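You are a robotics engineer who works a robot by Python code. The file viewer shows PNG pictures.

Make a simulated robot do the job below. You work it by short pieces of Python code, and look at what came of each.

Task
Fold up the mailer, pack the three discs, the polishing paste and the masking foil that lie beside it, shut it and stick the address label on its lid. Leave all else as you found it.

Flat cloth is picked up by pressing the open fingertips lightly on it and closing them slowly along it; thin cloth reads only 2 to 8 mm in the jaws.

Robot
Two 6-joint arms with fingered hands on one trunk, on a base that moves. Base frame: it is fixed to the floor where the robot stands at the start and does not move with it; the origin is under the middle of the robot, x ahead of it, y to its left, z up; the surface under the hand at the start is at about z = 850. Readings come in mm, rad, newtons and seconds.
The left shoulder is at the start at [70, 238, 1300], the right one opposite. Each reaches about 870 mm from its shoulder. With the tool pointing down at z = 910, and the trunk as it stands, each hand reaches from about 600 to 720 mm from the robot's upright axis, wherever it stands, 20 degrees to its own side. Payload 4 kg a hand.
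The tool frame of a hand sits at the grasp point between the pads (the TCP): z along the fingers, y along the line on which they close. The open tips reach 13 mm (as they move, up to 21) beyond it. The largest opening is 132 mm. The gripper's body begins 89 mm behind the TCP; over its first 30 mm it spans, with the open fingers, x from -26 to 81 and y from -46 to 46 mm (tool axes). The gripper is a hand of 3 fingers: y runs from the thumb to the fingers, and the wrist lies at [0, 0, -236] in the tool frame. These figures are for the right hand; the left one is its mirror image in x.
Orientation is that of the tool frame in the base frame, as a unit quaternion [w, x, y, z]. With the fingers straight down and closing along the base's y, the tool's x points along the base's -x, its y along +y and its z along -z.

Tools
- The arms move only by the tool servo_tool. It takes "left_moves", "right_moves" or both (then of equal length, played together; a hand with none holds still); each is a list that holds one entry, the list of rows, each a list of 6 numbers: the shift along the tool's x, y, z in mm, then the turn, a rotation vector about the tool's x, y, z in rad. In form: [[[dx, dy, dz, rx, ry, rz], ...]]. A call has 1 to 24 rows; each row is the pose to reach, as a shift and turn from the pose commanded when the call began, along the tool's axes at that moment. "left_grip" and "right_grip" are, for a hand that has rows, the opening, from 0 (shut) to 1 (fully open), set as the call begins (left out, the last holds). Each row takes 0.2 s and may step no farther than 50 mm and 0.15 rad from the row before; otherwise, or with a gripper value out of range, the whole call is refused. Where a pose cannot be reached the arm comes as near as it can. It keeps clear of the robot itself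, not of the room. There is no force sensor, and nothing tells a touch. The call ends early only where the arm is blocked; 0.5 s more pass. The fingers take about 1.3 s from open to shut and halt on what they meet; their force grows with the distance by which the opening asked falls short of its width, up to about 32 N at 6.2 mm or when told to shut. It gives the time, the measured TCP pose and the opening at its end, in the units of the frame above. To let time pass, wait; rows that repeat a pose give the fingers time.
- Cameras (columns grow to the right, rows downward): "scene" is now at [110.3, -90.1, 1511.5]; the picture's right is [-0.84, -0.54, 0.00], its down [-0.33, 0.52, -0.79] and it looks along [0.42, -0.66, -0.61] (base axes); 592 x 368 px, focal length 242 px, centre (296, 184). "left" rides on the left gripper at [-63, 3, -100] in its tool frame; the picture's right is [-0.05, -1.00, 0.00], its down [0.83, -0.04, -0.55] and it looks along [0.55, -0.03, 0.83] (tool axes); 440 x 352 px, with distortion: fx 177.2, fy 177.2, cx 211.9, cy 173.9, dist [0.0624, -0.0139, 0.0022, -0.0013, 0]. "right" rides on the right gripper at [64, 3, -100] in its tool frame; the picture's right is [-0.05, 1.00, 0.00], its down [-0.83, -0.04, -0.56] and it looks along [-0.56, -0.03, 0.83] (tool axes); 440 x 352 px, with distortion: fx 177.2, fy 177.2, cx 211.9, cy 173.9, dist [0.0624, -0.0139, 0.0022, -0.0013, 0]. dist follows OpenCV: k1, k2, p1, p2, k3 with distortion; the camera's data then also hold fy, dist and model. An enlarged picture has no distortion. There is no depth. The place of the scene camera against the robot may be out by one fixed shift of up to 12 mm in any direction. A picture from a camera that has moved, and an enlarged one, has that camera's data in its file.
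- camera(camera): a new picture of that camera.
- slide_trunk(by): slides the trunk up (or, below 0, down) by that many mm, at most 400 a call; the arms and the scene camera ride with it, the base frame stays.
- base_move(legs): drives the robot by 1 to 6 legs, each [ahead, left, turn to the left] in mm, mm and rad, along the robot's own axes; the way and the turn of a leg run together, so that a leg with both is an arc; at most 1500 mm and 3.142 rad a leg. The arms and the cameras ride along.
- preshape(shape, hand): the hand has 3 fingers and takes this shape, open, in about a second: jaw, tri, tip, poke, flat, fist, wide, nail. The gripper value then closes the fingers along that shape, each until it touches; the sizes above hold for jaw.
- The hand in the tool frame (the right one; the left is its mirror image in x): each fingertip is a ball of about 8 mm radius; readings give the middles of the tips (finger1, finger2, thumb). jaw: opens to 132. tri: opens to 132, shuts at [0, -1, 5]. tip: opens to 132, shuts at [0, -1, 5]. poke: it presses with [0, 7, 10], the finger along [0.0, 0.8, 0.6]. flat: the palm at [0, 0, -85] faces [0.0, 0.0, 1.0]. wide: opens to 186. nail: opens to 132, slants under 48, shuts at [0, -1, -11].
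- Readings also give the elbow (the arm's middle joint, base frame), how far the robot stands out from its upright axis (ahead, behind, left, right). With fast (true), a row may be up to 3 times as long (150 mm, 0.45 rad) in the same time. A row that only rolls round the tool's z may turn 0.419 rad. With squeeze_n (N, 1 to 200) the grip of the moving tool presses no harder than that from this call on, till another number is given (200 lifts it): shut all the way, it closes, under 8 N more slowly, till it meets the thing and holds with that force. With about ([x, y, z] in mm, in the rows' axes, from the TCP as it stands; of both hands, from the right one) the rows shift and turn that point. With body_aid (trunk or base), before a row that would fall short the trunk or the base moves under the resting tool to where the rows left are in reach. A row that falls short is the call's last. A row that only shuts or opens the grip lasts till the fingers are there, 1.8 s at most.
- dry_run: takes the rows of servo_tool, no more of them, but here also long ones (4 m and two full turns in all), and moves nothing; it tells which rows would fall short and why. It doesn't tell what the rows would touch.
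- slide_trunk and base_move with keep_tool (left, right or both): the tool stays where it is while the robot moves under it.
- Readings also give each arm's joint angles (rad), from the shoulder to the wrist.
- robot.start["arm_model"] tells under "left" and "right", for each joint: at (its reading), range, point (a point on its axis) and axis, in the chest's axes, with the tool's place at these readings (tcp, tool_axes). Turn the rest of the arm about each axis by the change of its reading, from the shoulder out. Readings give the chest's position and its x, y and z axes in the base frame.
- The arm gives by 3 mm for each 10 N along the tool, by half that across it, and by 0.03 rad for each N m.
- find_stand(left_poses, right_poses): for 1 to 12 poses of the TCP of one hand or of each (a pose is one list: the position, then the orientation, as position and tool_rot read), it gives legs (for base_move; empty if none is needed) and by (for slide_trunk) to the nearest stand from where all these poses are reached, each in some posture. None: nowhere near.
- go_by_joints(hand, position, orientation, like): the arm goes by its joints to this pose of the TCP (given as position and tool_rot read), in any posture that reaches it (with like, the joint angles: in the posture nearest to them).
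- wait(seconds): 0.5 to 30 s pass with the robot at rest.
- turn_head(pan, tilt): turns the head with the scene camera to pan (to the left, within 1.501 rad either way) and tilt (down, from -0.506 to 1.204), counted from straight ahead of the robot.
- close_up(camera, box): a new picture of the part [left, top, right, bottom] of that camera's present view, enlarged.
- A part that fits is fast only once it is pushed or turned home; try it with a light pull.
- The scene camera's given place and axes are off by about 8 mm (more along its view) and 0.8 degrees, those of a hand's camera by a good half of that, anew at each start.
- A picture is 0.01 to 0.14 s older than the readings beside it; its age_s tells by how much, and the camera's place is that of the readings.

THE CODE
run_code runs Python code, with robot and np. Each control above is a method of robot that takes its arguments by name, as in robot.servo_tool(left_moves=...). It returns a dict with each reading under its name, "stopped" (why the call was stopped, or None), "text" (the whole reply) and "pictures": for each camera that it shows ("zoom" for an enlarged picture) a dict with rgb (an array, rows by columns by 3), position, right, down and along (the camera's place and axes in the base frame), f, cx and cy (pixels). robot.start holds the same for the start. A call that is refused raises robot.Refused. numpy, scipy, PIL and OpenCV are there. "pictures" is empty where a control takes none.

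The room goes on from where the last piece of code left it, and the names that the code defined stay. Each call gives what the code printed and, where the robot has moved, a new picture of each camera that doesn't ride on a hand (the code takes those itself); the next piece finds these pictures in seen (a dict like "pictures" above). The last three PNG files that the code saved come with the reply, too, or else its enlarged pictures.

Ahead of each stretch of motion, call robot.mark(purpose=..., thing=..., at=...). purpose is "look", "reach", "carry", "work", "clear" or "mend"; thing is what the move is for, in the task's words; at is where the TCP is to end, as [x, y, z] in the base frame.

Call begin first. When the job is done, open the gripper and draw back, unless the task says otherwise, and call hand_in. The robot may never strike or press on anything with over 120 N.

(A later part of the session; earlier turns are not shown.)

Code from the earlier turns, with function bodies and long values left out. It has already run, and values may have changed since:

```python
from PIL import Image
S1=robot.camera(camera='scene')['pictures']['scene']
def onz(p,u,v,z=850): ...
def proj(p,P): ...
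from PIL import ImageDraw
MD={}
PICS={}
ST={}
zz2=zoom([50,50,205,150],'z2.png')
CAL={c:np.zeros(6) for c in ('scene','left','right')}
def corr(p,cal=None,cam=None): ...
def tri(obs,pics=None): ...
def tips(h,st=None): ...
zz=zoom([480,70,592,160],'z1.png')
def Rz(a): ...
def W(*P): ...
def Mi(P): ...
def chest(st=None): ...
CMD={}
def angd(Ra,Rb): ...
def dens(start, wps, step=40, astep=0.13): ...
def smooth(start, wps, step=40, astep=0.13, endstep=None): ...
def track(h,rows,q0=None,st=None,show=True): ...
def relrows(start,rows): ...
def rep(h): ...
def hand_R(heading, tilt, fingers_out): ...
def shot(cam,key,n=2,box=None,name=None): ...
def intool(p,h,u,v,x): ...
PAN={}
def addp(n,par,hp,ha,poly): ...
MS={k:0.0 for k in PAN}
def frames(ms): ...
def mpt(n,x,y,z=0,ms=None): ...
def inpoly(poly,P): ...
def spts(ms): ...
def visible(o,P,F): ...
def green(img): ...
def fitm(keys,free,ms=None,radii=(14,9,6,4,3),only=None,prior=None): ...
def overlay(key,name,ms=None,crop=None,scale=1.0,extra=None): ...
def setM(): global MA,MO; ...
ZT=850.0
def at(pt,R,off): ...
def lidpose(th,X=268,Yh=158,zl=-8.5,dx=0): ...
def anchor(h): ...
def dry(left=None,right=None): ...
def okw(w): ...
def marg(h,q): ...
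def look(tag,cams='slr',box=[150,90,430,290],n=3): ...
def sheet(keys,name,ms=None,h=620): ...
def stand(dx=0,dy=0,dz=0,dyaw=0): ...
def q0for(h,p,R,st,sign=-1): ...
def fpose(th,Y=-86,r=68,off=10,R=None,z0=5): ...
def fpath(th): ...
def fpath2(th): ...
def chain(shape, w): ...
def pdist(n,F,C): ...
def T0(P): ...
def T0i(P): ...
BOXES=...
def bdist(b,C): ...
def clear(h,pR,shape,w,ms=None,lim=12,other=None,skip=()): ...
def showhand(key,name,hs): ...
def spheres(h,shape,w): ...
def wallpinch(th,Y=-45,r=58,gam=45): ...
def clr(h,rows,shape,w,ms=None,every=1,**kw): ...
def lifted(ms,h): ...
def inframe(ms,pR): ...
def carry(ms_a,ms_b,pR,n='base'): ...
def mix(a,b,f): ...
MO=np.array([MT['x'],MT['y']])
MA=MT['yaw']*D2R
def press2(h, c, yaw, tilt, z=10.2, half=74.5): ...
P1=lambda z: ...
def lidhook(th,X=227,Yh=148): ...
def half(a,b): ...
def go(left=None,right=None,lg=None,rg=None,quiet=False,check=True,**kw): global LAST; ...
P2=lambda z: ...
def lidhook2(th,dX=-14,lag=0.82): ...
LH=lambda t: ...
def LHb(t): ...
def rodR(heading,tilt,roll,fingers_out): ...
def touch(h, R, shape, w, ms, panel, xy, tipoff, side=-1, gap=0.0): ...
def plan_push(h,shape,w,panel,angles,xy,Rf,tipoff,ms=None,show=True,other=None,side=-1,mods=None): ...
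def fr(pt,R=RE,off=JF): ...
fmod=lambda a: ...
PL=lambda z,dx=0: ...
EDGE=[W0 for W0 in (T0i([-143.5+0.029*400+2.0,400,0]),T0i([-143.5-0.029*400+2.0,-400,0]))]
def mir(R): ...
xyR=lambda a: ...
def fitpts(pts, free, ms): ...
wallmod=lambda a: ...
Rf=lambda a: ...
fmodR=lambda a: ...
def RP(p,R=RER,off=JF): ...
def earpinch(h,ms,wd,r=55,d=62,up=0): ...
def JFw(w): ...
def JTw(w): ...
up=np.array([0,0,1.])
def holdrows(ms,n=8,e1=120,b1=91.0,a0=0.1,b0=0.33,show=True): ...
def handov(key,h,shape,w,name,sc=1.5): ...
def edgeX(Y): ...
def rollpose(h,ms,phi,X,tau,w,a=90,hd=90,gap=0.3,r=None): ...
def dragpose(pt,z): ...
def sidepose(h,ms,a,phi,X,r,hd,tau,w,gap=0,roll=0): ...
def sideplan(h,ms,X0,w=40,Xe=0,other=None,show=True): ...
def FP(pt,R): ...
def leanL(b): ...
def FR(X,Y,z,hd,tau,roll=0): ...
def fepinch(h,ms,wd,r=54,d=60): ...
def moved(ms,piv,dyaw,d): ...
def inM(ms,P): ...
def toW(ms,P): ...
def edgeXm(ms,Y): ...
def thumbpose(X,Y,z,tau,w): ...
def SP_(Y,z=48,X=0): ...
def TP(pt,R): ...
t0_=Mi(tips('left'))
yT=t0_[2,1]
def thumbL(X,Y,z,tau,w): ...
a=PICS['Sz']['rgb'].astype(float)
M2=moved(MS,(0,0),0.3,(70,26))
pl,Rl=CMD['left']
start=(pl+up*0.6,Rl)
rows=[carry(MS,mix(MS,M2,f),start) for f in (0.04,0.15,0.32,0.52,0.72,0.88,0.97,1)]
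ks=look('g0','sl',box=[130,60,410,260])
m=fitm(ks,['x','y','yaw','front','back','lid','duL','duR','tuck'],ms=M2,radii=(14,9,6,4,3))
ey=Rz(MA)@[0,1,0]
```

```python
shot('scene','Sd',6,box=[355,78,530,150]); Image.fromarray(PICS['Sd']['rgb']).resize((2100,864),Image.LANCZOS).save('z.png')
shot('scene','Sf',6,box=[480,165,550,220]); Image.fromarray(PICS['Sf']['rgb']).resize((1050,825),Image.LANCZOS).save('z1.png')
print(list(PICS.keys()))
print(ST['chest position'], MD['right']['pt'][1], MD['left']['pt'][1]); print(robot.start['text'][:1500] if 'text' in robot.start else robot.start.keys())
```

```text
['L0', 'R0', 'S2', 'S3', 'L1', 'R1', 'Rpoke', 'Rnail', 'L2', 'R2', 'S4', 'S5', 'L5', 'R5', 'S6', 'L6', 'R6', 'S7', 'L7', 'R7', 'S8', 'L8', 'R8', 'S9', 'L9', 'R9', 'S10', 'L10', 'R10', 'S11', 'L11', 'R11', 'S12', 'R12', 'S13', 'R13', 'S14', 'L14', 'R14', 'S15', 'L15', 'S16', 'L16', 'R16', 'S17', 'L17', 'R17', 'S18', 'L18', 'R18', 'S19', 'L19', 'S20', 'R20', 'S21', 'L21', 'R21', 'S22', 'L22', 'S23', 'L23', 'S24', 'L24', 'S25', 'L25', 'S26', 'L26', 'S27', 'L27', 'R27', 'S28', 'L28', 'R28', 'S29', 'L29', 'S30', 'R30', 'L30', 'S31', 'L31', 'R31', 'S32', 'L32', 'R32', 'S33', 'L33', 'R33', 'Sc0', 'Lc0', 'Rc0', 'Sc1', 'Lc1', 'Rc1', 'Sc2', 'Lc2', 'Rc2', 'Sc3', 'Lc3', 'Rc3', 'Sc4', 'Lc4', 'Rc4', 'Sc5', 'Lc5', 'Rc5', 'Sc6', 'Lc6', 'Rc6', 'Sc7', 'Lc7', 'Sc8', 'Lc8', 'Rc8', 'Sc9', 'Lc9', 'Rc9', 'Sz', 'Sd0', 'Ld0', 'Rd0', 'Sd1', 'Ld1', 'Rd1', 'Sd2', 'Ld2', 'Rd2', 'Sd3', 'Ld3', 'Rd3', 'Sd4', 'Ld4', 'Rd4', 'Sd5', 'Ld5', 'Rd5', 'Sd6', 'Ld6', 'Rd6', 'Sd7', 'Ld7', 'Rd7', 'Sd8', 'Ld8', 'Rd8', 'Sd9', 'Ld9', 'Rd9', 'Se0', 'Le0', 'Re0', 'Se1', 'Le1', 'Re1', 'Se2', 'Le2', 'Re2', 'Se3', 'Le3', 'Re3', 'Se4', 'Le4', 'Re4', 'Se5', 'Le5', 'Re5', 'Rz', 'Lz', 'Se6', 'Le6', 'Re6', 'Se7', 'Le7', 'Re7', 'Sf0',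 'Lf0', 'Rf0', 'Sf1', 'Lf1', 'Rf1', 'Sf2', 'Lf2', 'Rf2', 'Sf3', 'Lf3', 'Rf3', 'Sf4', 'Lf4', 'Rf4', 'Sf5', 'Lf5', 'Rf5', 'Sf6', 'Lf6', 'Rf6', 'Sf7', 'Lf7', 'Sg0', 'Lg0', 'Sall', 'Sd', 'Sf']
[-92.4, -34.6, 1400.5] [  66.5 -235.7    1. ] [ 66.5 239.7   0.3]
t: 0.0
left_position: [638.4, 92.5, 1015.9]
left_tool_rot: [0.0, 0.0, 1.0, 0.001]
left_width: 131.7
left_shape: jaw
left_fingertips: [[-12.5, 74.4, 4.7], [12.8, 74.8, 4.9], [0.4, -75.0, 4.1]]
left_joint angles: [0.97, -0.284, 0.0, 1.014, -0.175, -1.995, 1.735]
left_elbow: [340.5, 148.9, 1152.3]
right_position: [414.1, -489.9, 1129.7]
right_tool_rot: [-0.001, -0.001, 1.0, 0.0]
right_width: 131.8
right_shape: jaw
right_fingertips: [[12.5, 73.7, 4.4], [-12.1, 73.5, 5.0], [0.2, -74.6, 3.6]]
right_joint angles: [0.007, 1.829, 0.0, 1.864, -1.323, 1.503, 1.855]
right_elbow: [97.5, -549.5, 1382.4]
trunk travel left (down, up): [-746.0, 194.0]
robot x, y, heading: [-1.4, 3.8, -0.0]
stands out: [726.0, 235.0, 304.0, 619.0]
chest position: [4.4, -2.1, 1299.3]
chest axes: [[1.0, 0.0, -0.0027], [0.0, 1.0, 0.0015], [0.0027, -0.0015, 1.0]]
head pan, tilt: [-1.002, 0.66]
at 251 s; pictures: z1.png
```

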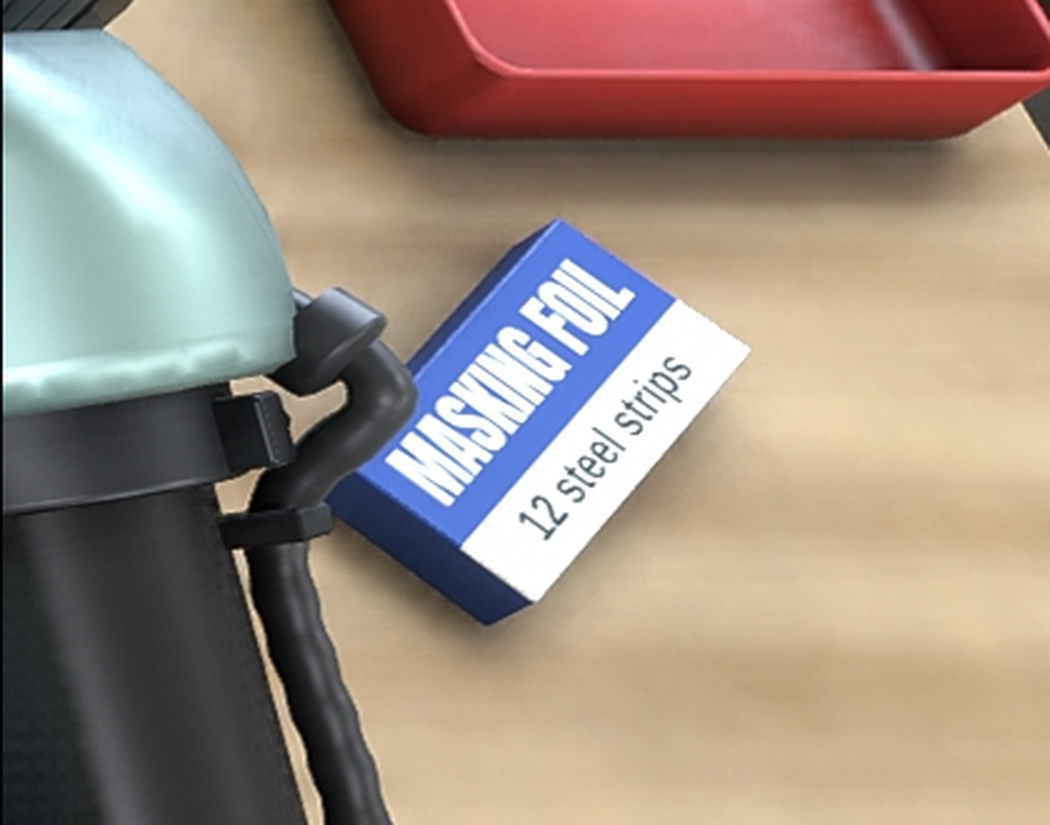

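View /workdir/runs/start0/z.png

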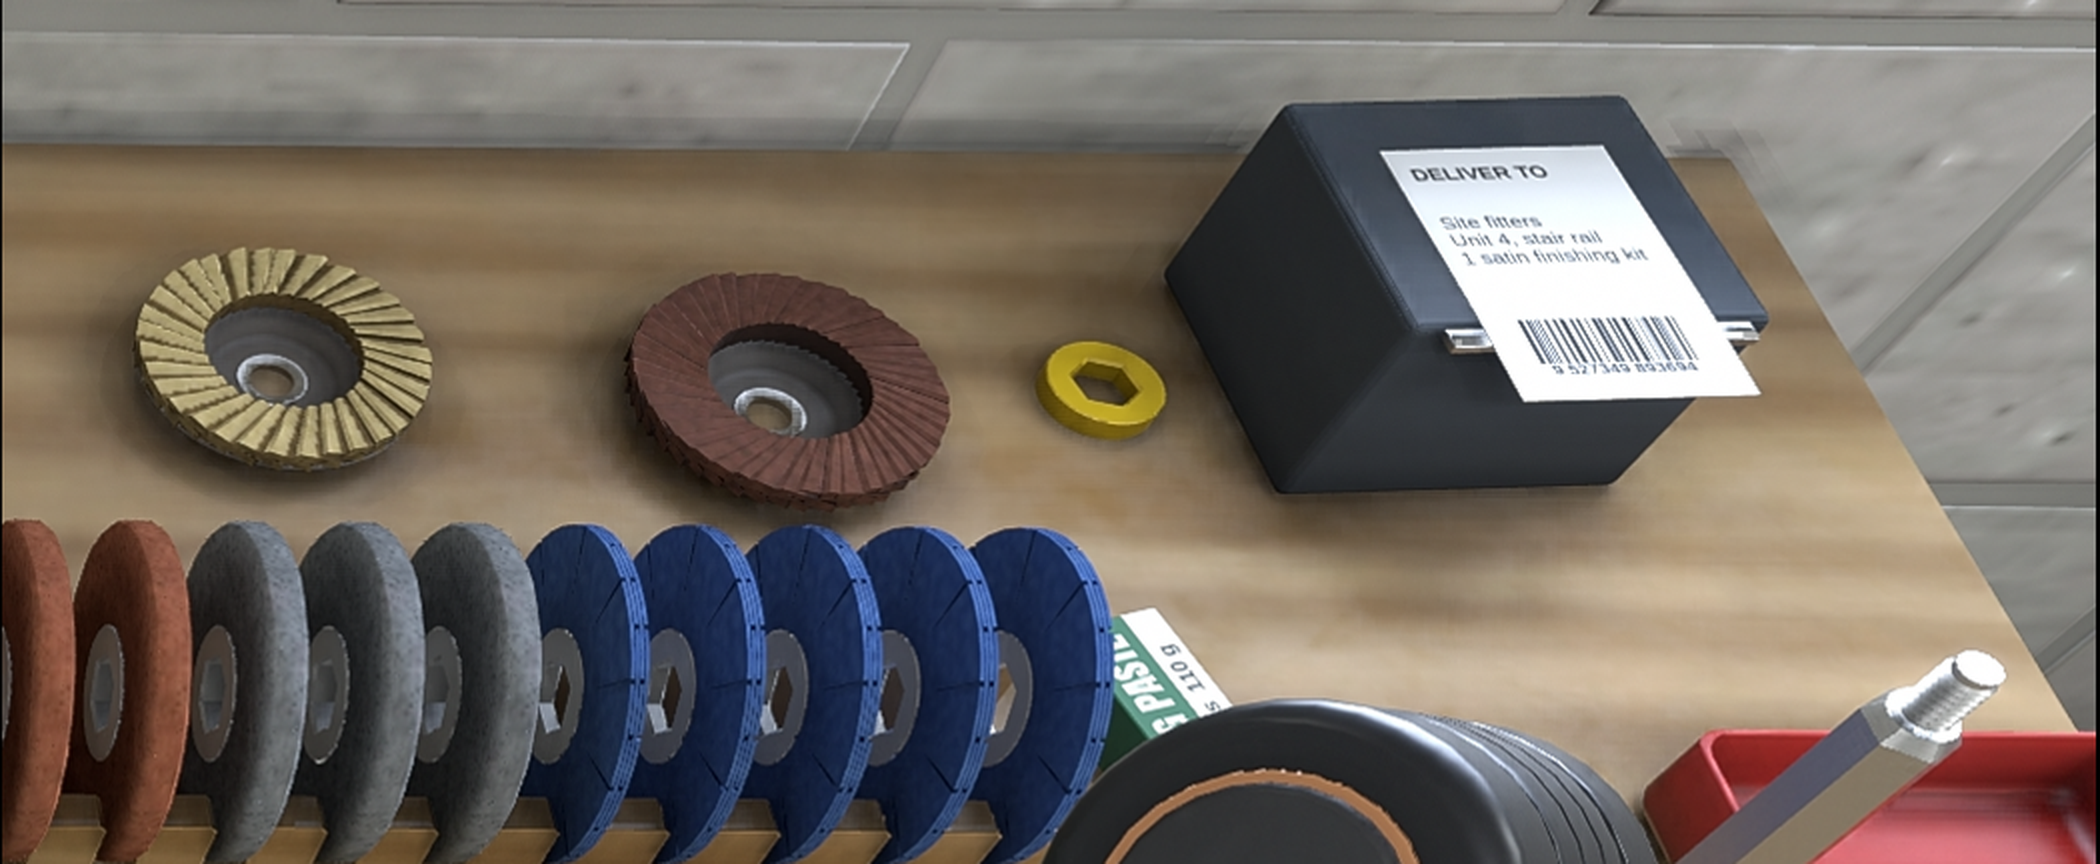

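```python
P=np.array([590,1060,860.])
c_=[]
for k,p in PICS.items():
    try:
        q=corr(p)
    except Exception as e: continue
    if (P-q['position'])@q['along']<50: continue
    uv=proj(q,P[None])[0]; h,w=q['rgb'].shape[:2]
    if 20<uv[0]<w-20 and 20<uv[1]<h-20: c_.append((k,uv.round(),q['position'].round()))
for x in c_: print(x)
print([ (n,type(globals()[n])) for n in ['S0','S1','S2','S3','L0','R0','Z0','za','zb','zc','zp','z1','z2','z3','zs','zt','zz','zz2'] if n in globals()])
import glob; print(sorted(glob.glob('*.png')))
```

```text
('S2', array([183.,  27.]), array([ 103.,   70., 1505.]))
('S3', array([235., 368.]), array([ 129.,   59., 1582.]))
('R2', array([844., 246.]), array([ 352.,  -12., 1003.]))
('R5', array([658., 362.]), array([217., -31., 928.]))
('R6', array([760.,  86.]), array([190., -33., 918.]))
('R7', array([730.,  32.]), array([298.,  -5., 995.]))
('R8', array([729.,  60.]), array([247., -16., 984.]))
('R9', array([746.,  66.]), array([233., -22., 953.]))
('R10', array([701., 287.]), array([359.,   3., 981.]))
('R11', array([721.,  93.]), array([276.,  -3., 992.]))
('Rc6', array([608., 192.]), array([ 203., -285.,  837.]))
('Rc8', array([607., 192.]), array([ 203., -286.,  837.]))
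('Rc9', array([607., 191.]), array([ 202., -287.,  838.]))
('Rd0', array([576., 214.]), array([ 249., -272.,  913.]))
('Rd1', array([733., 132.]), array([ 219., -248.,  911.]))
('Rd2', array([736., 122.]), array([ 219., -242.,  907.]))
('Rd3', array([590., 225.]), array([ 244., -275.,  813.]))
('Rd4', array([560., 245.]), array([ 258., -241.,  955.]))
('Rd5', array([597., 266.]), array([ 295., -163., 1001.]))
('Rd6', array([598., 266.]), array([ 295., -163.,  999.]))
('Rd7', array([626., 269.]), array([ 297., -126., 1000.]))
('Rd8', array([596., 258.]), array([ 300., -186.,  987.]))
('Rd9', array([632., 265.]), array([ 285., -113., 1019.]))
('Re0', array([833., 323.]), array([ 288.,  -47., 1027.]))
('Sall', array([222., 315.]), array([  22.,   -9., 1582.]))
[('S0', <class 'dict'>), ('S1', <class 'dict'>), ('S2', <class 'dict'>), ('L0', <class 'dict'>), ('R0', <class 'dict'>), ('Z0', <class 'list'>), ('za', <class 'dict'>), ('zb', <class 'dict'>), ('zc', <class 'float'>), ('zp', <class 'dict'>), ('z1', <class 'dict'>), ('z2', <class 'dict'>), ('z3', <class 'dict'>), ('zs', <class 'dict'>), ('zt', <class 'list'>), ('zz', <class 'dict'>), ('zz2', <class 'dict'>)]
['L1.png', 'R1.png', 'S3.png', 'a.png', 'all.png', 'b.png', 'c.png', 'c1.png', 'c2.png', 'c3.png', 'c4.png', 'c5.png', 'c6.png', 'c7.png', 'c8.png', 'c9.png', 'd0.png', 'd1.png', 'd2.png', 'd3.png', 'd4.png', 'd5.png', 'd6.png', 'd7.png', 'd8.png', 'd9.png', 'e0.png', 'e1.png', 'e2.png', 'e3.png', 'e4.png', 'e5.png', 'e7.png', 'f0.png', 'f1.png', 'f2.png', 'f3.png', 'f4.png', 'f5.png', 'f6.png', 'f7.png', 'g0.png', 'h.png', 'h1.png', 'h2.png', 'left.png', 'o1.png', 'o2.png', 'o3.png', 'plac.png', 'right.png', 's1.png', 's2.png', 'z.png', 'z0.png', 'z1.png', 'z2.png', 'z3.png', 'za.png', 'zb.png', 'zc.png', 'zp.png']
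at 251 s; pictures: none, as the robot has not moved
```

```python
a=Image.fromarray(PICS['S3']['rgb']).crop((35,168,635,568)).resize((1200,800),Image.LANCZOS)
b=Image.fromarray(PICS['S2']['rgb']).crop((0,0,600,400)).resize((1200,800),Image.LANCZOS)
S=Image.new('RGB',(2400,800)); S.paste(a,(0,0)); S.paste(b,(1200,0)); S.save('blue.png')
for n in ('zz','zz2','zs','z3'):
    g_=globals()[n]; print(n,g_['rgb'].shape,np.round(g_['position']),np.round(g_['along'],2))
Image.fromarray(zz['rgb']).save('zz.png'); Image.fromarray(zz2['rgb']).save('zz2.png')
```

```text
zz (368, 592, 3) [ 140.   59. 1576.] [ 0.48  0.12 -0.87]
zz2 (368, 592, 3) [ 140.   59. 1576.] [ 0.48  0.12 -0.87]
zs (368, 592, 3) [ 139.   62. 1572.] [ 0.48  0.11 -0.87]
z3 (368, 592, 3) [ 112.   79. 1502.] [ 0.42  0.6  -0.68]
at 251 s; pictures: zz.png, zz2.png
```

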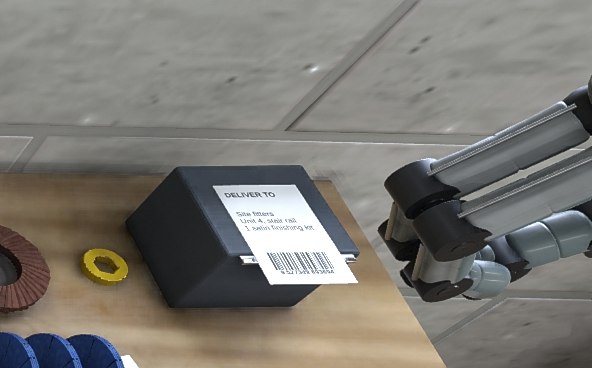

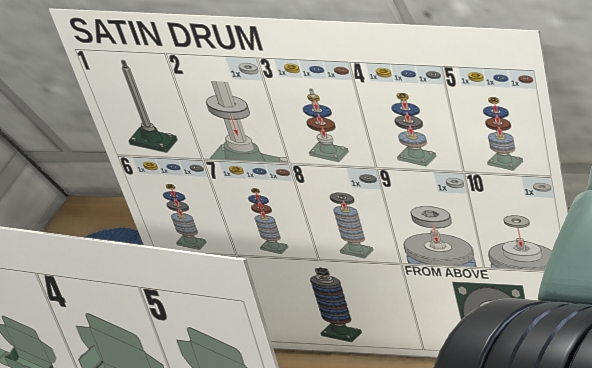

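```python
def boxlines(lo,hi,T,n=25):
    out=[]
    for ax in range(3):
        o=[i for i in range(3) if i!=ax]
        for a in (lo[o[0]],hi[o[0]]):
            for b in (lo[o[1]],hi[o[1]]):
                P=np.zeros((n,3)); P[:,ax]=np.linspace(lo[ax],hi[ax],n); P[:,o[0]]=a; P[:,o[1]]=b; out.append(P)
    return T(np.vstack(out))
ims=[]
for k in ('Rc2','Rc3','Rc4'):
    p=corr(PICS[k]); st=PICS[k]['state']; x,y,h=st['robot x, y, heading']
    T=lambda P:P@Rz(h).T+[x,y,0]
    im=Image.fromarray(p['rgb']); d=ImageDraw.Draw(im)
    for X,col in ((-100,'cyan'),(0,'yellow'),(100,'red'),(200,'magenta')):
        P=T(np.array([[X,0,z] for z in range(200,1400,25)],float)); ok=(P-p['position'])@p['along']>30
        for u,v in proj(p,P[ok]): d.ellipse([u-2,v-2,u+2,v+2],fill=col)
    for z,col in ((0,'white'),):
        P=T(np.array([[X,Y,z] for X in range(-300,401,100) for Y in range(-300,301,100)],float)); ok=(P-p['position'])@p['along']>30
        for (u,v),q_ in zip(proj(p,P[ok]),(P[ok]-[x,y,0])@Rz(h)): d.ellipse([u-2,v-2,u+2,v+2],fill=col); d.text((u+2,v),'%d,%d'%(round(q_[0]/100),round(q_[1]/100)),fill=col)
    ims.append(np.array(im))
Image.fromarray(np.hstack(ims[:2])).save('base.png')
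```

```text
at 251 s; pictures: base.png
```

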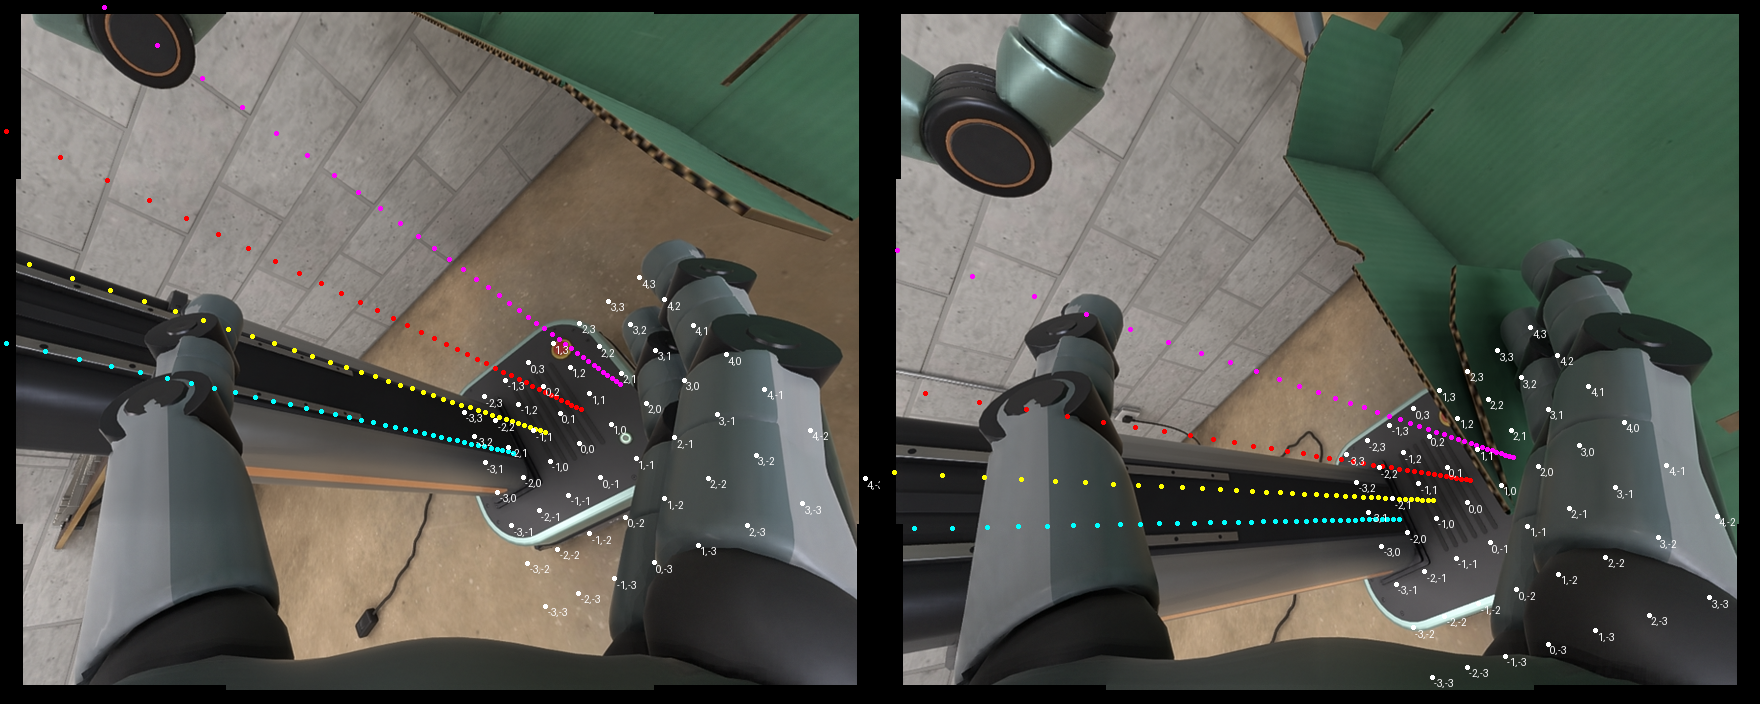

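```python
# new table frame B: origin on the front edge, X to the wall
ed=(EDGE[0]-EDGE[1]); ed/=np.linalg.norm(ed); BA=np.arctan2(ed[1],ed[0])-np.pi/2; print(np.degrees(BA))
BO=EDGE[1]+ed*((np.r_[MO,850]-EDGE[1])@ed)
def Bi(P): return (np.array(P,float)-BO)@Rz(BA)
def BW(*P):
    P=np.array(P[0] if len(P)==1 else P,float); return P@Rz(BA).T+BO
p=corr(PICS['Sall'])
for n_,uv,z in [('beam a',(1572,690),0),('beam b',(1640,858),0),('beam c',(1690,858),0),('cord',(1320,740),0),('cord2',(1425,858),0),('table corner',(1734,668),850),('back corner',(1495,273),850),('wall base',(660,272),850),('spindle top',(1556,404),1075),('tray',(1520,520),850),('tray',(1640,520),850),('plac2 r',(410,552),850),('plac2 l',(66,508),850),('plac2 top r',(325,274),1125),('plac2 foot',(478,423),850),('plac1 r',(596,378),850),('plac1 foot',(626,282),850),('plac1 top l',(170,100),1125),('plac1 top r',(547,112),1125),('black',(514,509),862),('flange',(1340,609),858),('rack l',(1016,470),850),('box',(829,627),928)]:
    print(n_,Bi(onz(p,uv[0],uv[1],z)).round())
print('robot',Bi(np.r_[ST['robot x, y, heading'][:2],850]).round(),np.degrees(ST['robot x, y, heading'][2]-BA))
p=corr(PICS['Sd']); s=PICS['Sd']['rgb'].shape[1]/2100
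from scipy.optimize import least_squares
def circfit(p,uvs,z):
    P=np.array([Bi(onz(p,u,v,850+z))[:2] for u,v in uvs]); r_=least_squares(lambda x:np.linalg.norm(P-x[:2],axis=1)-x[2],np.r_[P.mean(0),50]); return r_.x.round(1),np.abs(r_.fun).max().round(1)
yo=np.array([(137,340),(160,285),(215,255),(270,248),(340,265),(400,310),(432,370),(415,425),(350,455),(280,457),(200,430),(150,385)])*s
ro=np.array([(630,350),(660,300),(730,273),(800,278),(880,310),(935,360),(950,410),(915,465),(850,492),(780,488),(700,450),(645,400)])*s
yh=np.array([(250,376),(273,365),(295,380),(275,398)])*s; rh=np.array([(748,410),(770,399),(793,415),(772,430)])*s
for z in (10,15,20,25): print(z,circfit(p,yo,z),circfit(p,ro,z))
for z in (0,3,6): print('hole',z,circfit(p,yh,z),circfit(p,rh,z))
```

```text
11.958887954810105
beam a [  262. -1610.  -850.]
beam b [  -91. -1587.  -850.]
beam c [  -90. -1689.  -850.]
cord [  146. -1005.  -850.]
cord2 [  -93. -1150.  -850.]
table corner [   0. -960.    0.]
back corner [ 615. -954.    0.]
wall base [608. 281.   0.]
spindle top [ 168. -663.  225.]
tray [ 185. -809.    0.]
tray [ 186. -953.    0.]
plac2 r [134. 495.   0.]
plac2 l [191. 924.   0.]
plac2 top r [272. 460. 275.]
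plac2 foot [323. 470.   0.]
plac1 r [401. 334.   0.]
plac1 foot [586. 327.   0.]
plac1 top l [550. 738. 275.]
plac1 top r [531. 318. 275.]
black [185. 383.  12.]
flange [  63. -554.    8.]
rack l [ 254. -215.    0.]
box [ 9.  0. 78.]
robot [-390.  -59.    0.] 0.07322574293718177
10 (array([ 499.3, -400.2,   50.8]), np.float64(1.7)) (array([ 487.7, -573.2,   52.8]), np.float64(1.4))
15 (array([ 493.9, -397.8,   50.5]), np.float64(1.7)) (array([ 482.4, -569.6,   52.4]), np.float64(1.4))
20 (array([ 488.6, -395.4,   50.1]), np.float64(1.7)) (array([ 477.2, -566. ,   52.1]), np.float64(1.4))
25 (array([ 483.3, -393. ,   49.8]), np.float64(1.7)) (array([ 471.9, -562.5,   51.7]), np.float64(1.4))
hole 0 (array([ 495.8, -398.8,    8. ]), np.float64(0.1)) (array([ 481.1, -569.6,    7.6]), np.float64(0.1))
hole 3 (array([ 492.6, -397.4,    8. ]), np.float64(0.1)) (array([ 478. , -567.5,    7.6]), np.float64(0.1))
hole 6 (array([ 489.5, -396. ,    7.9]), np.float64(0.1)) (array([ 474.9, -565.3,    7.6]), np.float64(0.1))
at 251 s; pictures: none, as the robot has not moved
```

```python
Image.fromarray(PICS['S2']['rgb']).save('S2.png'); print(PICS['S2']['rgb'].shape,PICS['S3']['rgb'].shape)
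Image.fromarray(PICS['S3']['rgb']).crop((0,100,700,800)).resize((1400,1400),Image.LANCZOS).save('S3c.png')
Image.fromarray(S1['rgb']).resize((1776,1104),Image.LANCZOS).save('S1.png'); print(np.round(S1['along'],2),np.round(S1['position']))
```

```text
(744, 1176, 3) (1104, 1776, 3)
[ 0.62  0.   -0.78] [ 144.   -2. 1488.]
at 251 s; pictures: S2.png, S3c.png, S1.png
```

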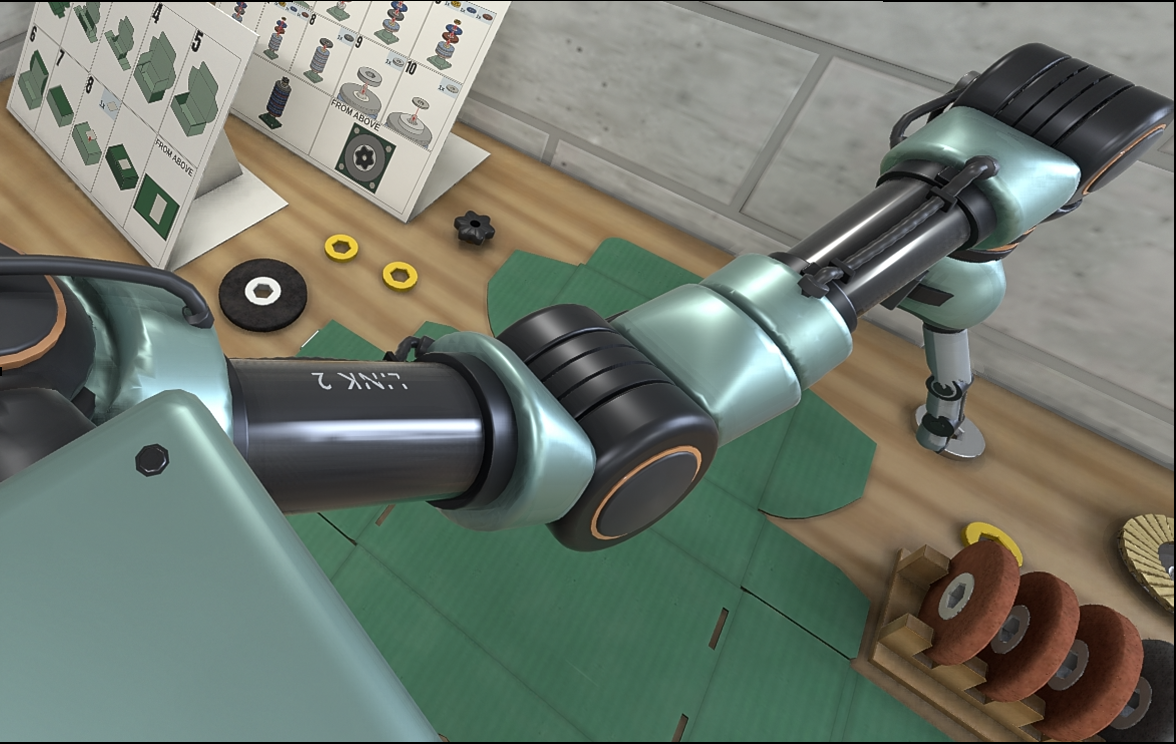

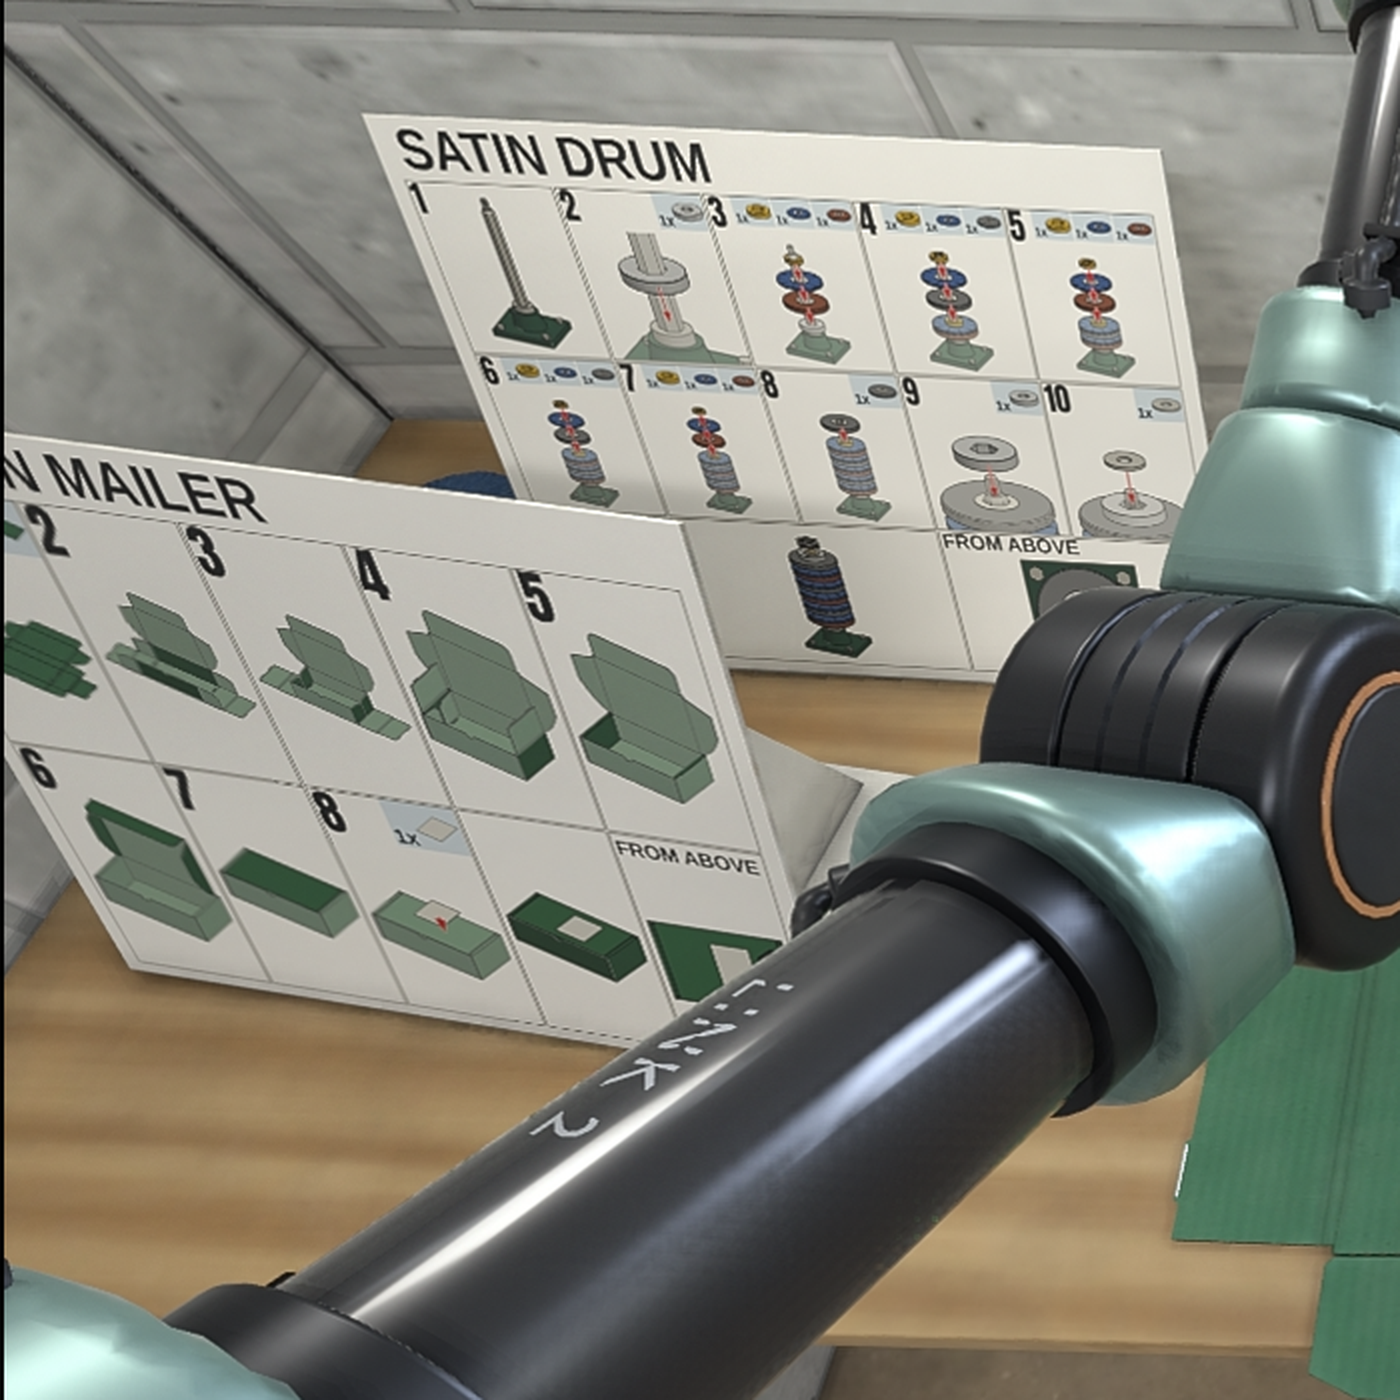

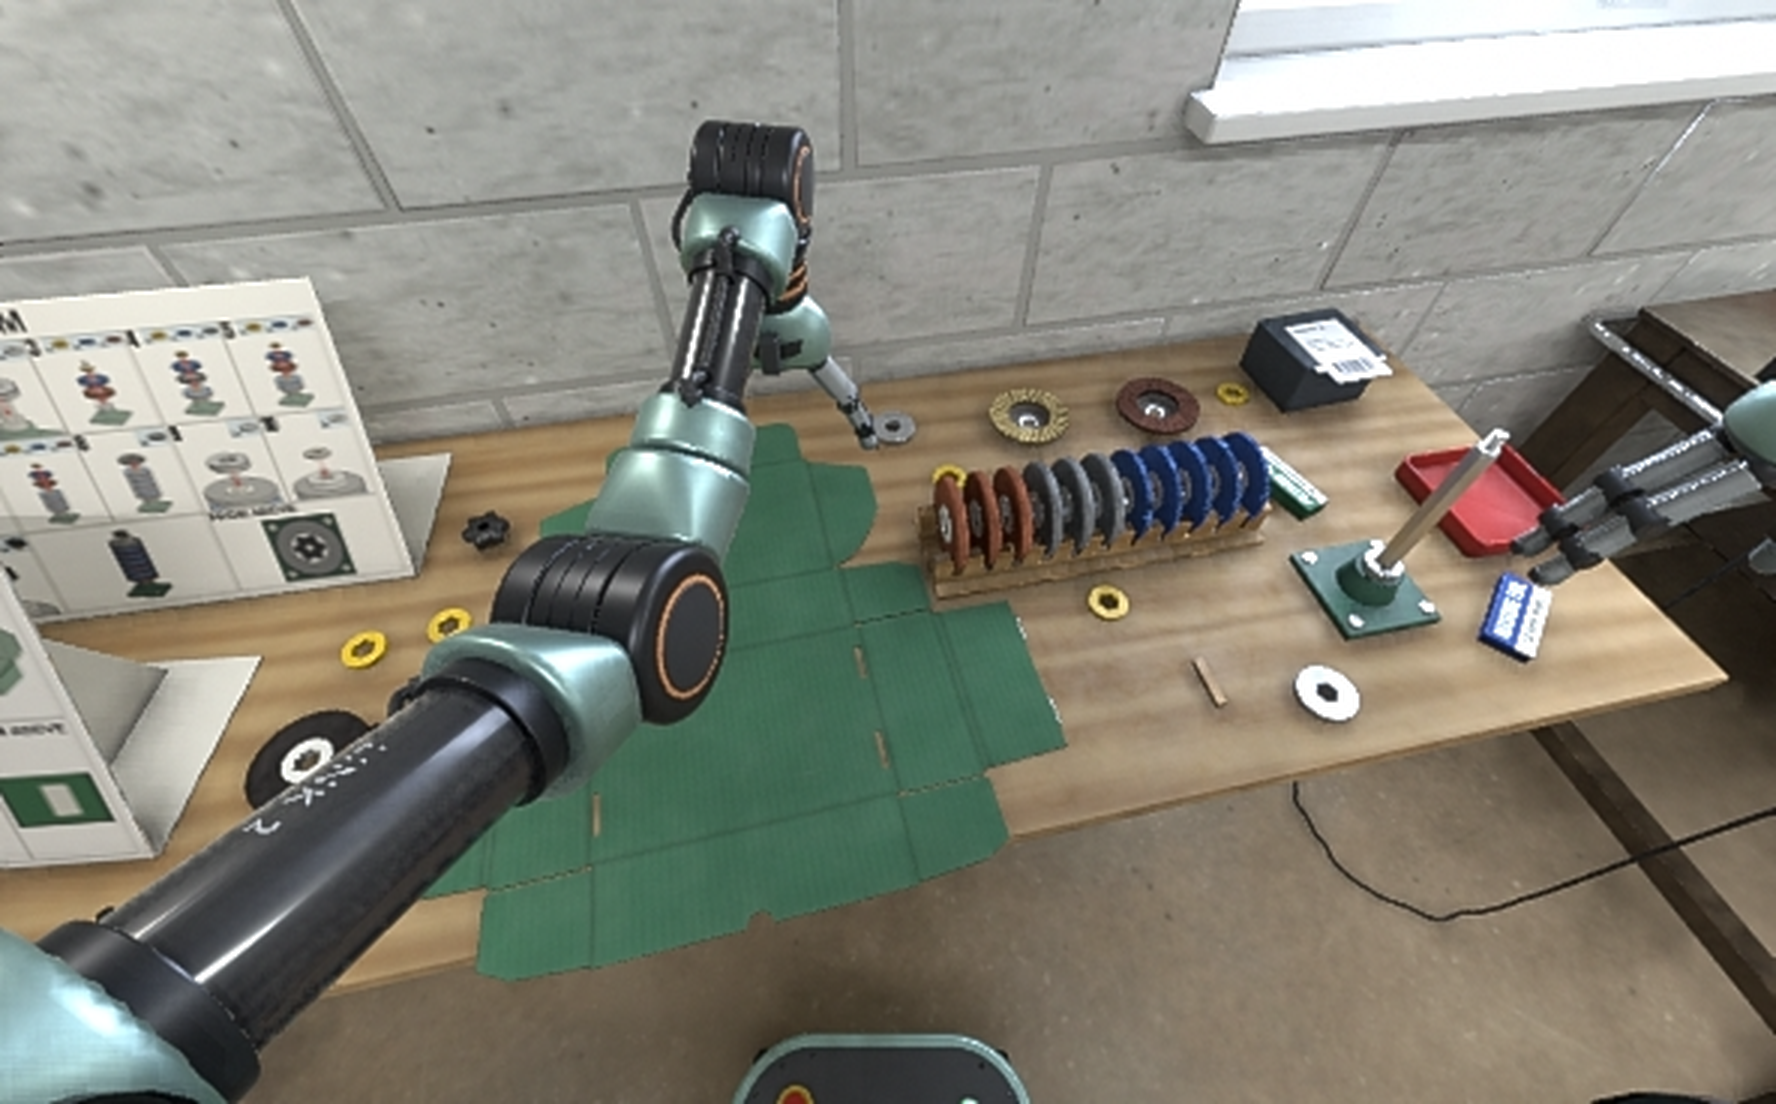

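```python
c3=lambda u,v:(u/2,v/2+100)
PICS['S1']=dict(S1,cam='scene')
for n_,o in [('plac2 top r',{'S3':c3(680,521),'Sall':(325,274),'S2':(258,37)}),('plac1 top l',{'S3':c3(362,113),'Sall':(170,100)}),('plac1 top r',{'S3':c3(1161,150),'Sall':(547,112),'S1':(310/3,280/3)})]:
    P,e=tri(o); print(n_,Bi(P).round(),e)
p=corr(PICS['S3'])
for n_,uv,z in [('back left corner',(392,420),850),('left edge',(5,975),850),('wall base',(838,1350),0),('wall base',(795,1398),0),('plac2 bl',(131,968),850),('blue',(422,487),866),('blue',(470,473),866),('blue',(513,482),866),('plac1 left edge',(513,490),900)]:
    print(n_,Bi(onz(p,*c3(*uv),z)).round())
# paste, from the first picture
p=corr(PICS['S1'])
for uv in [(1270,447),(1328,497),(1305,512),(1290,480)]: print('paste',Bi(onz(p,uv[0]/3,uv[1]/3,850+22)).round())
for uv in [(1291,556),(1349,635),(1441,617),(1382,540)]: print('spindle plate',Bi(onz(p,uv[0]/3,uv[1]/3,850+8)).round())
for uv in [(1264,543),(935,598)]: print('rack',Bi(onz(p,uv[0]/3,uv[1]/3,850)).round())
print('sill',[Bi(onz(p,1190/3,100/3,z)).round() for z in (1100,1150,1200)])
```

```text
plac2 top r [300. 488. 247.] [2.7, 3.7, 5.4]
plac1 top l [546. 735. 277.] [0.3, 0.3]
plac1 top r [530. 318. 275.] [0.8, 0.8, 1.5]
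back left corner [621. 990.   0.]
left edge [181. 991.   0.]
wall base [ 157.  993. -850.]
wall base [ 107. 1021. -850.]
plac2 bl [187. 923.   0.]
blue [542. 917.  16.]
blue [555. 890.  16.]
blue [548. 858.  16.]
plac1 left edge [508. 813.  50.]
paste [ 374. -663.   22.]
paste [ 285. -686.   22.]
paste [ 269. -647.   22.]
paste [ 318. -657.   22.]
spindle plate [ 224. -609.    8.]
spindle plate [ 119. -612.    8.]
spindle plate [ 119. -719.    8.]
spindle plate [ 224. -722.    8.]
rack [ 252. -596.    0.]
rack [ 255. -211.    0.]
sill [array([ 803., -686.,  250.]), array([ 680., -608.,  300.]), array([ 557., -530.,  350.])]
at 251 s; pictures: none, as the robot has not moved
```

```python
for n_,o in [('sill top front',{'S1':(1192/3,97/3),'Sall':(1352,42)}),('sill bottom front',{'S1':(1205/3,140/3),'Sall':(1366,73)})]:
    P,e=tri(o); print(n_,Bi(P).round(),e)
print(MD['left']['pt'].round(1)); print(ST['left_elbow'],ST['left_joint angles'])
```

```text
sill top front [ 450. -468.  392.] [5.6, 5.6]
sill bottom front [ 578. -578.  298.] [2.8, 2.8]
[[  66.5  169.9    0.4]
 [  66.5  239.7    0.3]
 [ 142.7  212.6  -51.7]
 [ 337.5  149.4 -148.1]
 [ 439.3  127.2 -132.9]
 [ 631.8   95.5  -43.7]
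 [ 632.    95.4  -98.7]]
[50.4, 225.5, 1106.1] [0.311, -0.04, 0.0, 1.354, 0.099, -1.665, -1.552]
at 251 s; pictures: none, as the robot has not moved
```

```python
import inspect
np.set_printoptions(precision=1,suppress=True,linewidth=160)
for n,p in PAN.items(): print(n,{k:(np.round(v,1).tolist() if isinstance(v,np.ndarray) else v) for k,v in p.items()})
print({k:round(float(v),1) for k,v in MS.items()})
print({k:v for k,v in ST.items() if k not in('text','pictures')})
print(BO,BA,MO,MA,ZT)
print(CAL)
print(BOXES)
```

```text
base {'par': None, 'hp': [0.0, 0.0, 0.0], 'ha': [0.0, 0.0, 1.0], 'poly': [[-90.0, -133.5], [90.0, -133.5], [90.0, 133.5], [-90.0, 133.5]]}
front {'par': 'base', 'hp': [-90.0, 0.0, 0.0], 'ha': [0.0, 1.0, 0.0], 'poly': [[-90.0, -131.0], [-90.0, 131.0], [-168.5, 131.0], [-168.5, 11.0], [-158.0, 5.0], [-158.0, -5.0], [-168.5, -11.0], [-168.5, -131.0]]}
back {'par': 'base', 'hp': [90.0, 0.0, 0.0], 'ha': [0.0, -1.0, 0.0], 'poly': [[90.0, -131.0], [168.5, -131.0], [168.5, 131.0], [90.0, 131.0]]}
lid {'par': 'back', 'hp': [168.5, 0.0, 0.0], 'ha': [0.0, -1.0, 0.0], 'poly': [[168.5, -123.0], [344.0, -123.0], [344.0, 123.0], [168.5, 123.0]]}
tuck {'par': 'lid', 'hp': [344.0, 0.0, 0.0], 'ha': [0.0, -1.0, 0.0], 'poly': [[344.0, -118.0], [399.0, -118.0], [412.0, -113.0], [417.0, -100.0], [417.0, 100.0], [412.0, 113.0], [399.0, 118.0], [344.0, 118.0]]}
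feL {'par': 'front', 'hp': [0.0, 131.0, 0.0], 'ha': [1.0, 0.0, 0.0], 'poly': [[-93.0, 131.0], [-93.0, 213.0], [-97.0, 216.0], [-150.0, 216.0], [-162.0, 191.0], [-166.0, 131.0]]}
reL {'par': 'back', 'hp': [0.0, 131.0, 0.0], 'ha': [1.0, 0.0, 0.0], 'poly': [[93.0, 131.0], [93.0, 213.0], [97.0, 216.0], [150.0, 216.0], [162.0, 191.0], [166.0, 131.0]]}
duL {'par': 'lid', 'hp': [0.0, 123.0, 0.0], 'ha': [1.0, 0.0, 0.0], 'poly': [[171.0, 123.0], [173.0, 136.0], [180.0, 150.0], [198.0, 167.0], [220.0, 180.0], [245.0, 191.5], [312.0, 191.5], [337.0, 123.0]]}
ouL {'par': 'base', 'hp': [0.0, 133.5, 0.0], 'ha': [1.0, 0.0, 0.0], 'poly': [[-91.5, 133.5], [91.5, 133.5], [91.5, 213.0], [-91.5, 213.0]]}
riL {'par': 'ouL', 'hp': [0.0, 213.0, 0.0], 'ha': [1.0, 0.0, 0.0], 'poly': [[-86.5, 213.0], [86.5, 213.0], [86.5, 219.0], [-86.5, 219.0]]}
inL {'par': 'riL', 'hp': [0.0, 219.0, 0.0], 'ha': [1.0, 0.0, 0.0], 'poly': [[-86.5, 219.0], [86.5, 219.0], [84.0, 296.0], [-84.0, 296.0]]}
feR {'par': 'front', 'hp': [0.0, -131.0, 0.0], 'ha': [-1.0, 0.0, 0.0], 'poly': [[-93.0, -131.0], [-93.0, -213.0], [-97.0, -216.0], [-150.0, -216.0], [-162.0, -191.0], [-166.0, -131.0]]}
reR {'par': 'back', 'hp': [0.0, -131.0, 0.0], 'ha': [-1.0, 0.0, 0.0], 'poly': [[93.0, -131.0], [93.0, -213.0], [97.0, -216.0], [150.0, -216.0], [162.0, -191.0], [166.0, -131.0]]}
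duR {'par': 'lid', 'hp': [0.0, -123.0, 0.0], 'ha': [-1.0, 0.0, 0.0], 'poly': [[171.0, -123.0], [173.0, -136.0], [180.0, -150.0], [198.0, -167.0], [220.0, -180.0], [245.0, -191.5], [312.0, -191.5], [337.0, -123.0]]}
ouR {'par': 'base', 'hp': [0.0, -133.5, 0.0], 'ha': [-1.0, 0.0, 0.0], 'poly': [[-91.5, -133.5], [91.5, -133.5], [91.5, -213.0], [-91.5, -213.0]]}
riR {'par': 'ouR', 'hp': [0.0, -213.0, 0.0], 'ha': [-1.0, 0.0, 0.0], 'poly': [[-86.5, -213.0], [86.5, -213.0], [86.5, -219.0], [-86.5, -219.0]]}
inR {'par': 'riR', 'hp': [0.0, -219.0, 0.0], 'ha': [-1.0, 0.0, 0.0], 'poly': [[-86.5, -219.0], [86.5, -219.0], [84.0, -296.0], [-84.0, -296.0]]}
{'base': 0.0, 'front': 88.2, 'back': 83.6, 'lid': 4.6, 'tuck': 3.6, 'feL': 90.0, 'reL': 90.0, 'duL': 8.7, 'ouL': 90.0, 'riL': 90.0, 'inL': 90.0, 'feR': 90.0, 'reR': 90.0, 'duR': 3.2, 'ouR': 90.0, 'riR': 90.0, 'inR': 90.0, 'x': 379.2, 'y': 124.5, 'yaw': 10.4, 'z': 851.4, 'pitch': 0.0, 'roll': 0.0}
{'stopped': None, 't': 251.4, 'left_position': [370.4, 255.9, 869.2], 'left_tool_rot': [0.069, 0.992, 0.103, 0.006], 'left_width': 13.9, 'left_shape': 'jaw', 'left_fingertips': [[-11.6, 11.1, 3.4], [12.0, 11.8, 3.5], [0.4, -8.9, 1.2]], 'left_joint angles': [0.311, -0.04, 0.0, 1.354, 0.099, -1.665, -1.552], 'left_elbow': [50.4, 225.5, 1106.1], 'right_position': [356.0, -148.0, 997.3], 'right_tool_rot': [-0.19, 0.606, 0.746, 0.201], 'right_width': 76.3, 'right_shape': 'jaw', 'right_fingertips': [[11.5, 44.8, 5.1], [-12.2, 45.2, 5.4], [0.5, -47.4, 4.0]], 'right_joint angles': [-0.007, 0.429, 0.0, 1.991, 1.0, -1.724, 0.328], 'right_elbow': [76.2, -377.1, 1110.1], "left joints allow a turn about the tool's z of": [1.396, -4.538], 'trunk travel left (down, up)': [-846.0, 94.0], 'robot x, y, heading': [-91.7, -35.6, 0.21], 'stands out': [554.0, 269.0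, 294.0, 439.0], 'chest position': [-92.4, -34.6, 1400.5], 'chest axes': [[0.9781, 0.2081, -0.0022], [-0.2081, 0.9781, 0.0005], [0.0023, 0.0, 1.0]], 'head pan, tilt': [0.0, 1.051]}
[277.3 103.  850. ] 0.2087219696885272 [379.2 124.5] 0.1823865867339714 850.0
{'scene': array([ -2. ,   6. , -10.5,  -0. ,   0. ,  -0. ]), 'left': array([-0.6,  2.3, 14.6,  0. , -0. , -0. ]), 'right': array([-4.5,  5.3,  2.7, -0. , -0. , -0. ])}
{'table': ([-134, -930, -30], [480, 1100, 0]), 'rack': ([103, -625, 0], [213, -226, 45]), 'wheels': ([105, -625, 0], [212, -245, 118]), 'knob': ([272, 227, 0], [324, 279, 32]), 'ring1': ([160, 256, 0], [200, 296, 8]), 'black': ([-10, 325, 0], [95, 430, 16]), 'plac1': ([255, 312, 0], [440, 760, 275]), 'plac2': ([-20, 455, 0], [215, 940, 275]), 'wall': ([485, -2000, -850], [600, 2000, 900]), 'spindle': ([-5, -690, 0], [25, -660, 230])}
at 251 s; pictures: none, as the robot has not moved
```

```python
q=shot('scene','S_now',2,name='now.png')
print(q['rgb'].shape)
print([k for k in PICS])
import os; print(sorted(os.listdir('.'))[-80:])
```

```text
(736, 1184, 3)
['L0', 'R0', 'S2', 'S3', 'L1', 'R1', 'Rpoke', 'Rnail', 'L2', 'R2', 'S4', 'S5', 'L5', 'R5', 'S6', 'L6', 'R6', 'S7', 'L7', 'R7', 'S8', 'L8', 'R8', 'S9', 'L9', 'R9', 'S10', 'L10', 'R10', 'S11', 'L11', 'R11', 'S12', 'R12', 'S13', 'R13', 'S14', 'L14', 'R14', 'S15', 'L15', 'S16', 'L16', 'R16', 'S17', 'L17', 'R17', 'S18', 'L18', 'R18', 'S19', 'L19', 'S20', 'R20', 'S21', 'L21', 'R21', 'S22', 'L22', 'S23', 'L23', 'S24', 'L24', 'S25', 'L25', 'S26', 'L26', 'S27', 'L27', 'R27', 'S28', 'L28', 'R28', 'S29', 'L29', 'S30', 'R30', 'L30', 'S31', 'L31', 'R31', 'S32', 'L32', 'R32', 'S33', 'L33', 'R33', 'Sc0', 'Lc0', 'Rc0', 'Sc1', 'Lc1', 'Rc1', 'Sc2', 'Lc2', 'Rc2', 'Sc3', 'Lc3', 'Rc3', 'Sc4', 'Lc4', 'Rc4', 'Sc5', 'Lc5',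 'Rc5', 'Sc6', 'Lc6', 'Rc6', 'Sc7', 'Lc7', 'Sc8', 'Lc8', 'Rc8', 'Sc9', 'Lc9', 'Rc9', 'Sz', 'Sd0', 'Ld0', 'Rd0', 'Sd1', 'Ld1', 'Rd1', 'Sd2', 'Ld2', 'Rd2', 'Sd3', 'Ld3', 'Rd3', 'Sd4', 'Ld4', 'Rd4', 'Sd5', 'Ld5', 'Rd5', 'Sd6', 'Ld6', 'Rd6', 'Sd7', 'Ld7', 'Rd7', 'Sd8', 'Ld8', 'Rd8', 'Sd9', 'Ld9', 'Rd9', 'Se0', 'Le0', 'Re0', 'Se1', 'Le1', 'Re1', 'Se2', 'Le2', 'Re2', 'Se3', 'Le3', 'Re3', 'Se4', 'Le4', 'Re4', 'Se5', 'Le5', 'Re5', 'Rz', 'Lz', 'Se6', 'Le6', 'Re6', 'Se7', 'Le7', 'Re7', 'Sf0', 'Lf0', 'Rf0', 'Sf1', 'Lf1', 'Rf1', 'Sf2', 'Lf2', 'Rf2', 'Sf3', 'Lf3', 'Rf3', 'Sf4', 'Lf4', 'Rf4', 'Sf5', 'Lf5', 'Rf5', 'Sf6', 'Lf6', 'Rf6', 'Sf7', 'Lf7', 'Sg0', 'Lg0', 'Sall', 'Sd', 'Sf', 'S1', 'S_now']
['.link', '.mark', '.new', '.shown', 'L1.png', 'R1.png', 'S1.png', 'S2.png', 'S3.png', 'S3c.png', 'a.png', 'all.png', 'b.png', 'base.png', 'blue.png', 'c.png', 'c1.png', 'c2.png', 'c3.png', 'c4.png', 'c5.png', 'c6.png', 'c7.png', 'c8.png', 'c9.png', 'd0.png', 'd1.png', 'd2.png', 'd3.png', 'd4.png', 'd5.png', 'd6.png', 'd7.png', 'd8.png', 'd9.png', 'e0.png', 'e1.png', 'e2.png', 'e3.png', 'e4.png', 'e5.png', 'e7.png', 'f0.png', 'f1.png', 'f2.png', 'f3.png', 'f4.png', 'f5.png', 'f6.png', 'f7.png', 'g0.png', 'h.png', 'h1.png', 'h2.png', 'left.png', 'now.json', 'now.png', 'o1.png', 'o2.png', 'o3.png', 'pics', 'plac.png', 'printed.txt', 'right.png', 's1.png', 's2.png', 'z.png', 'z0.png', 'z1.png', 'z2.png', 'z3.png', 'za.png', 'zb.png', 'zc.png', 'zp.png', 'zz.png', 'zz2.png']
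at 251 s; pictures: now.png
```

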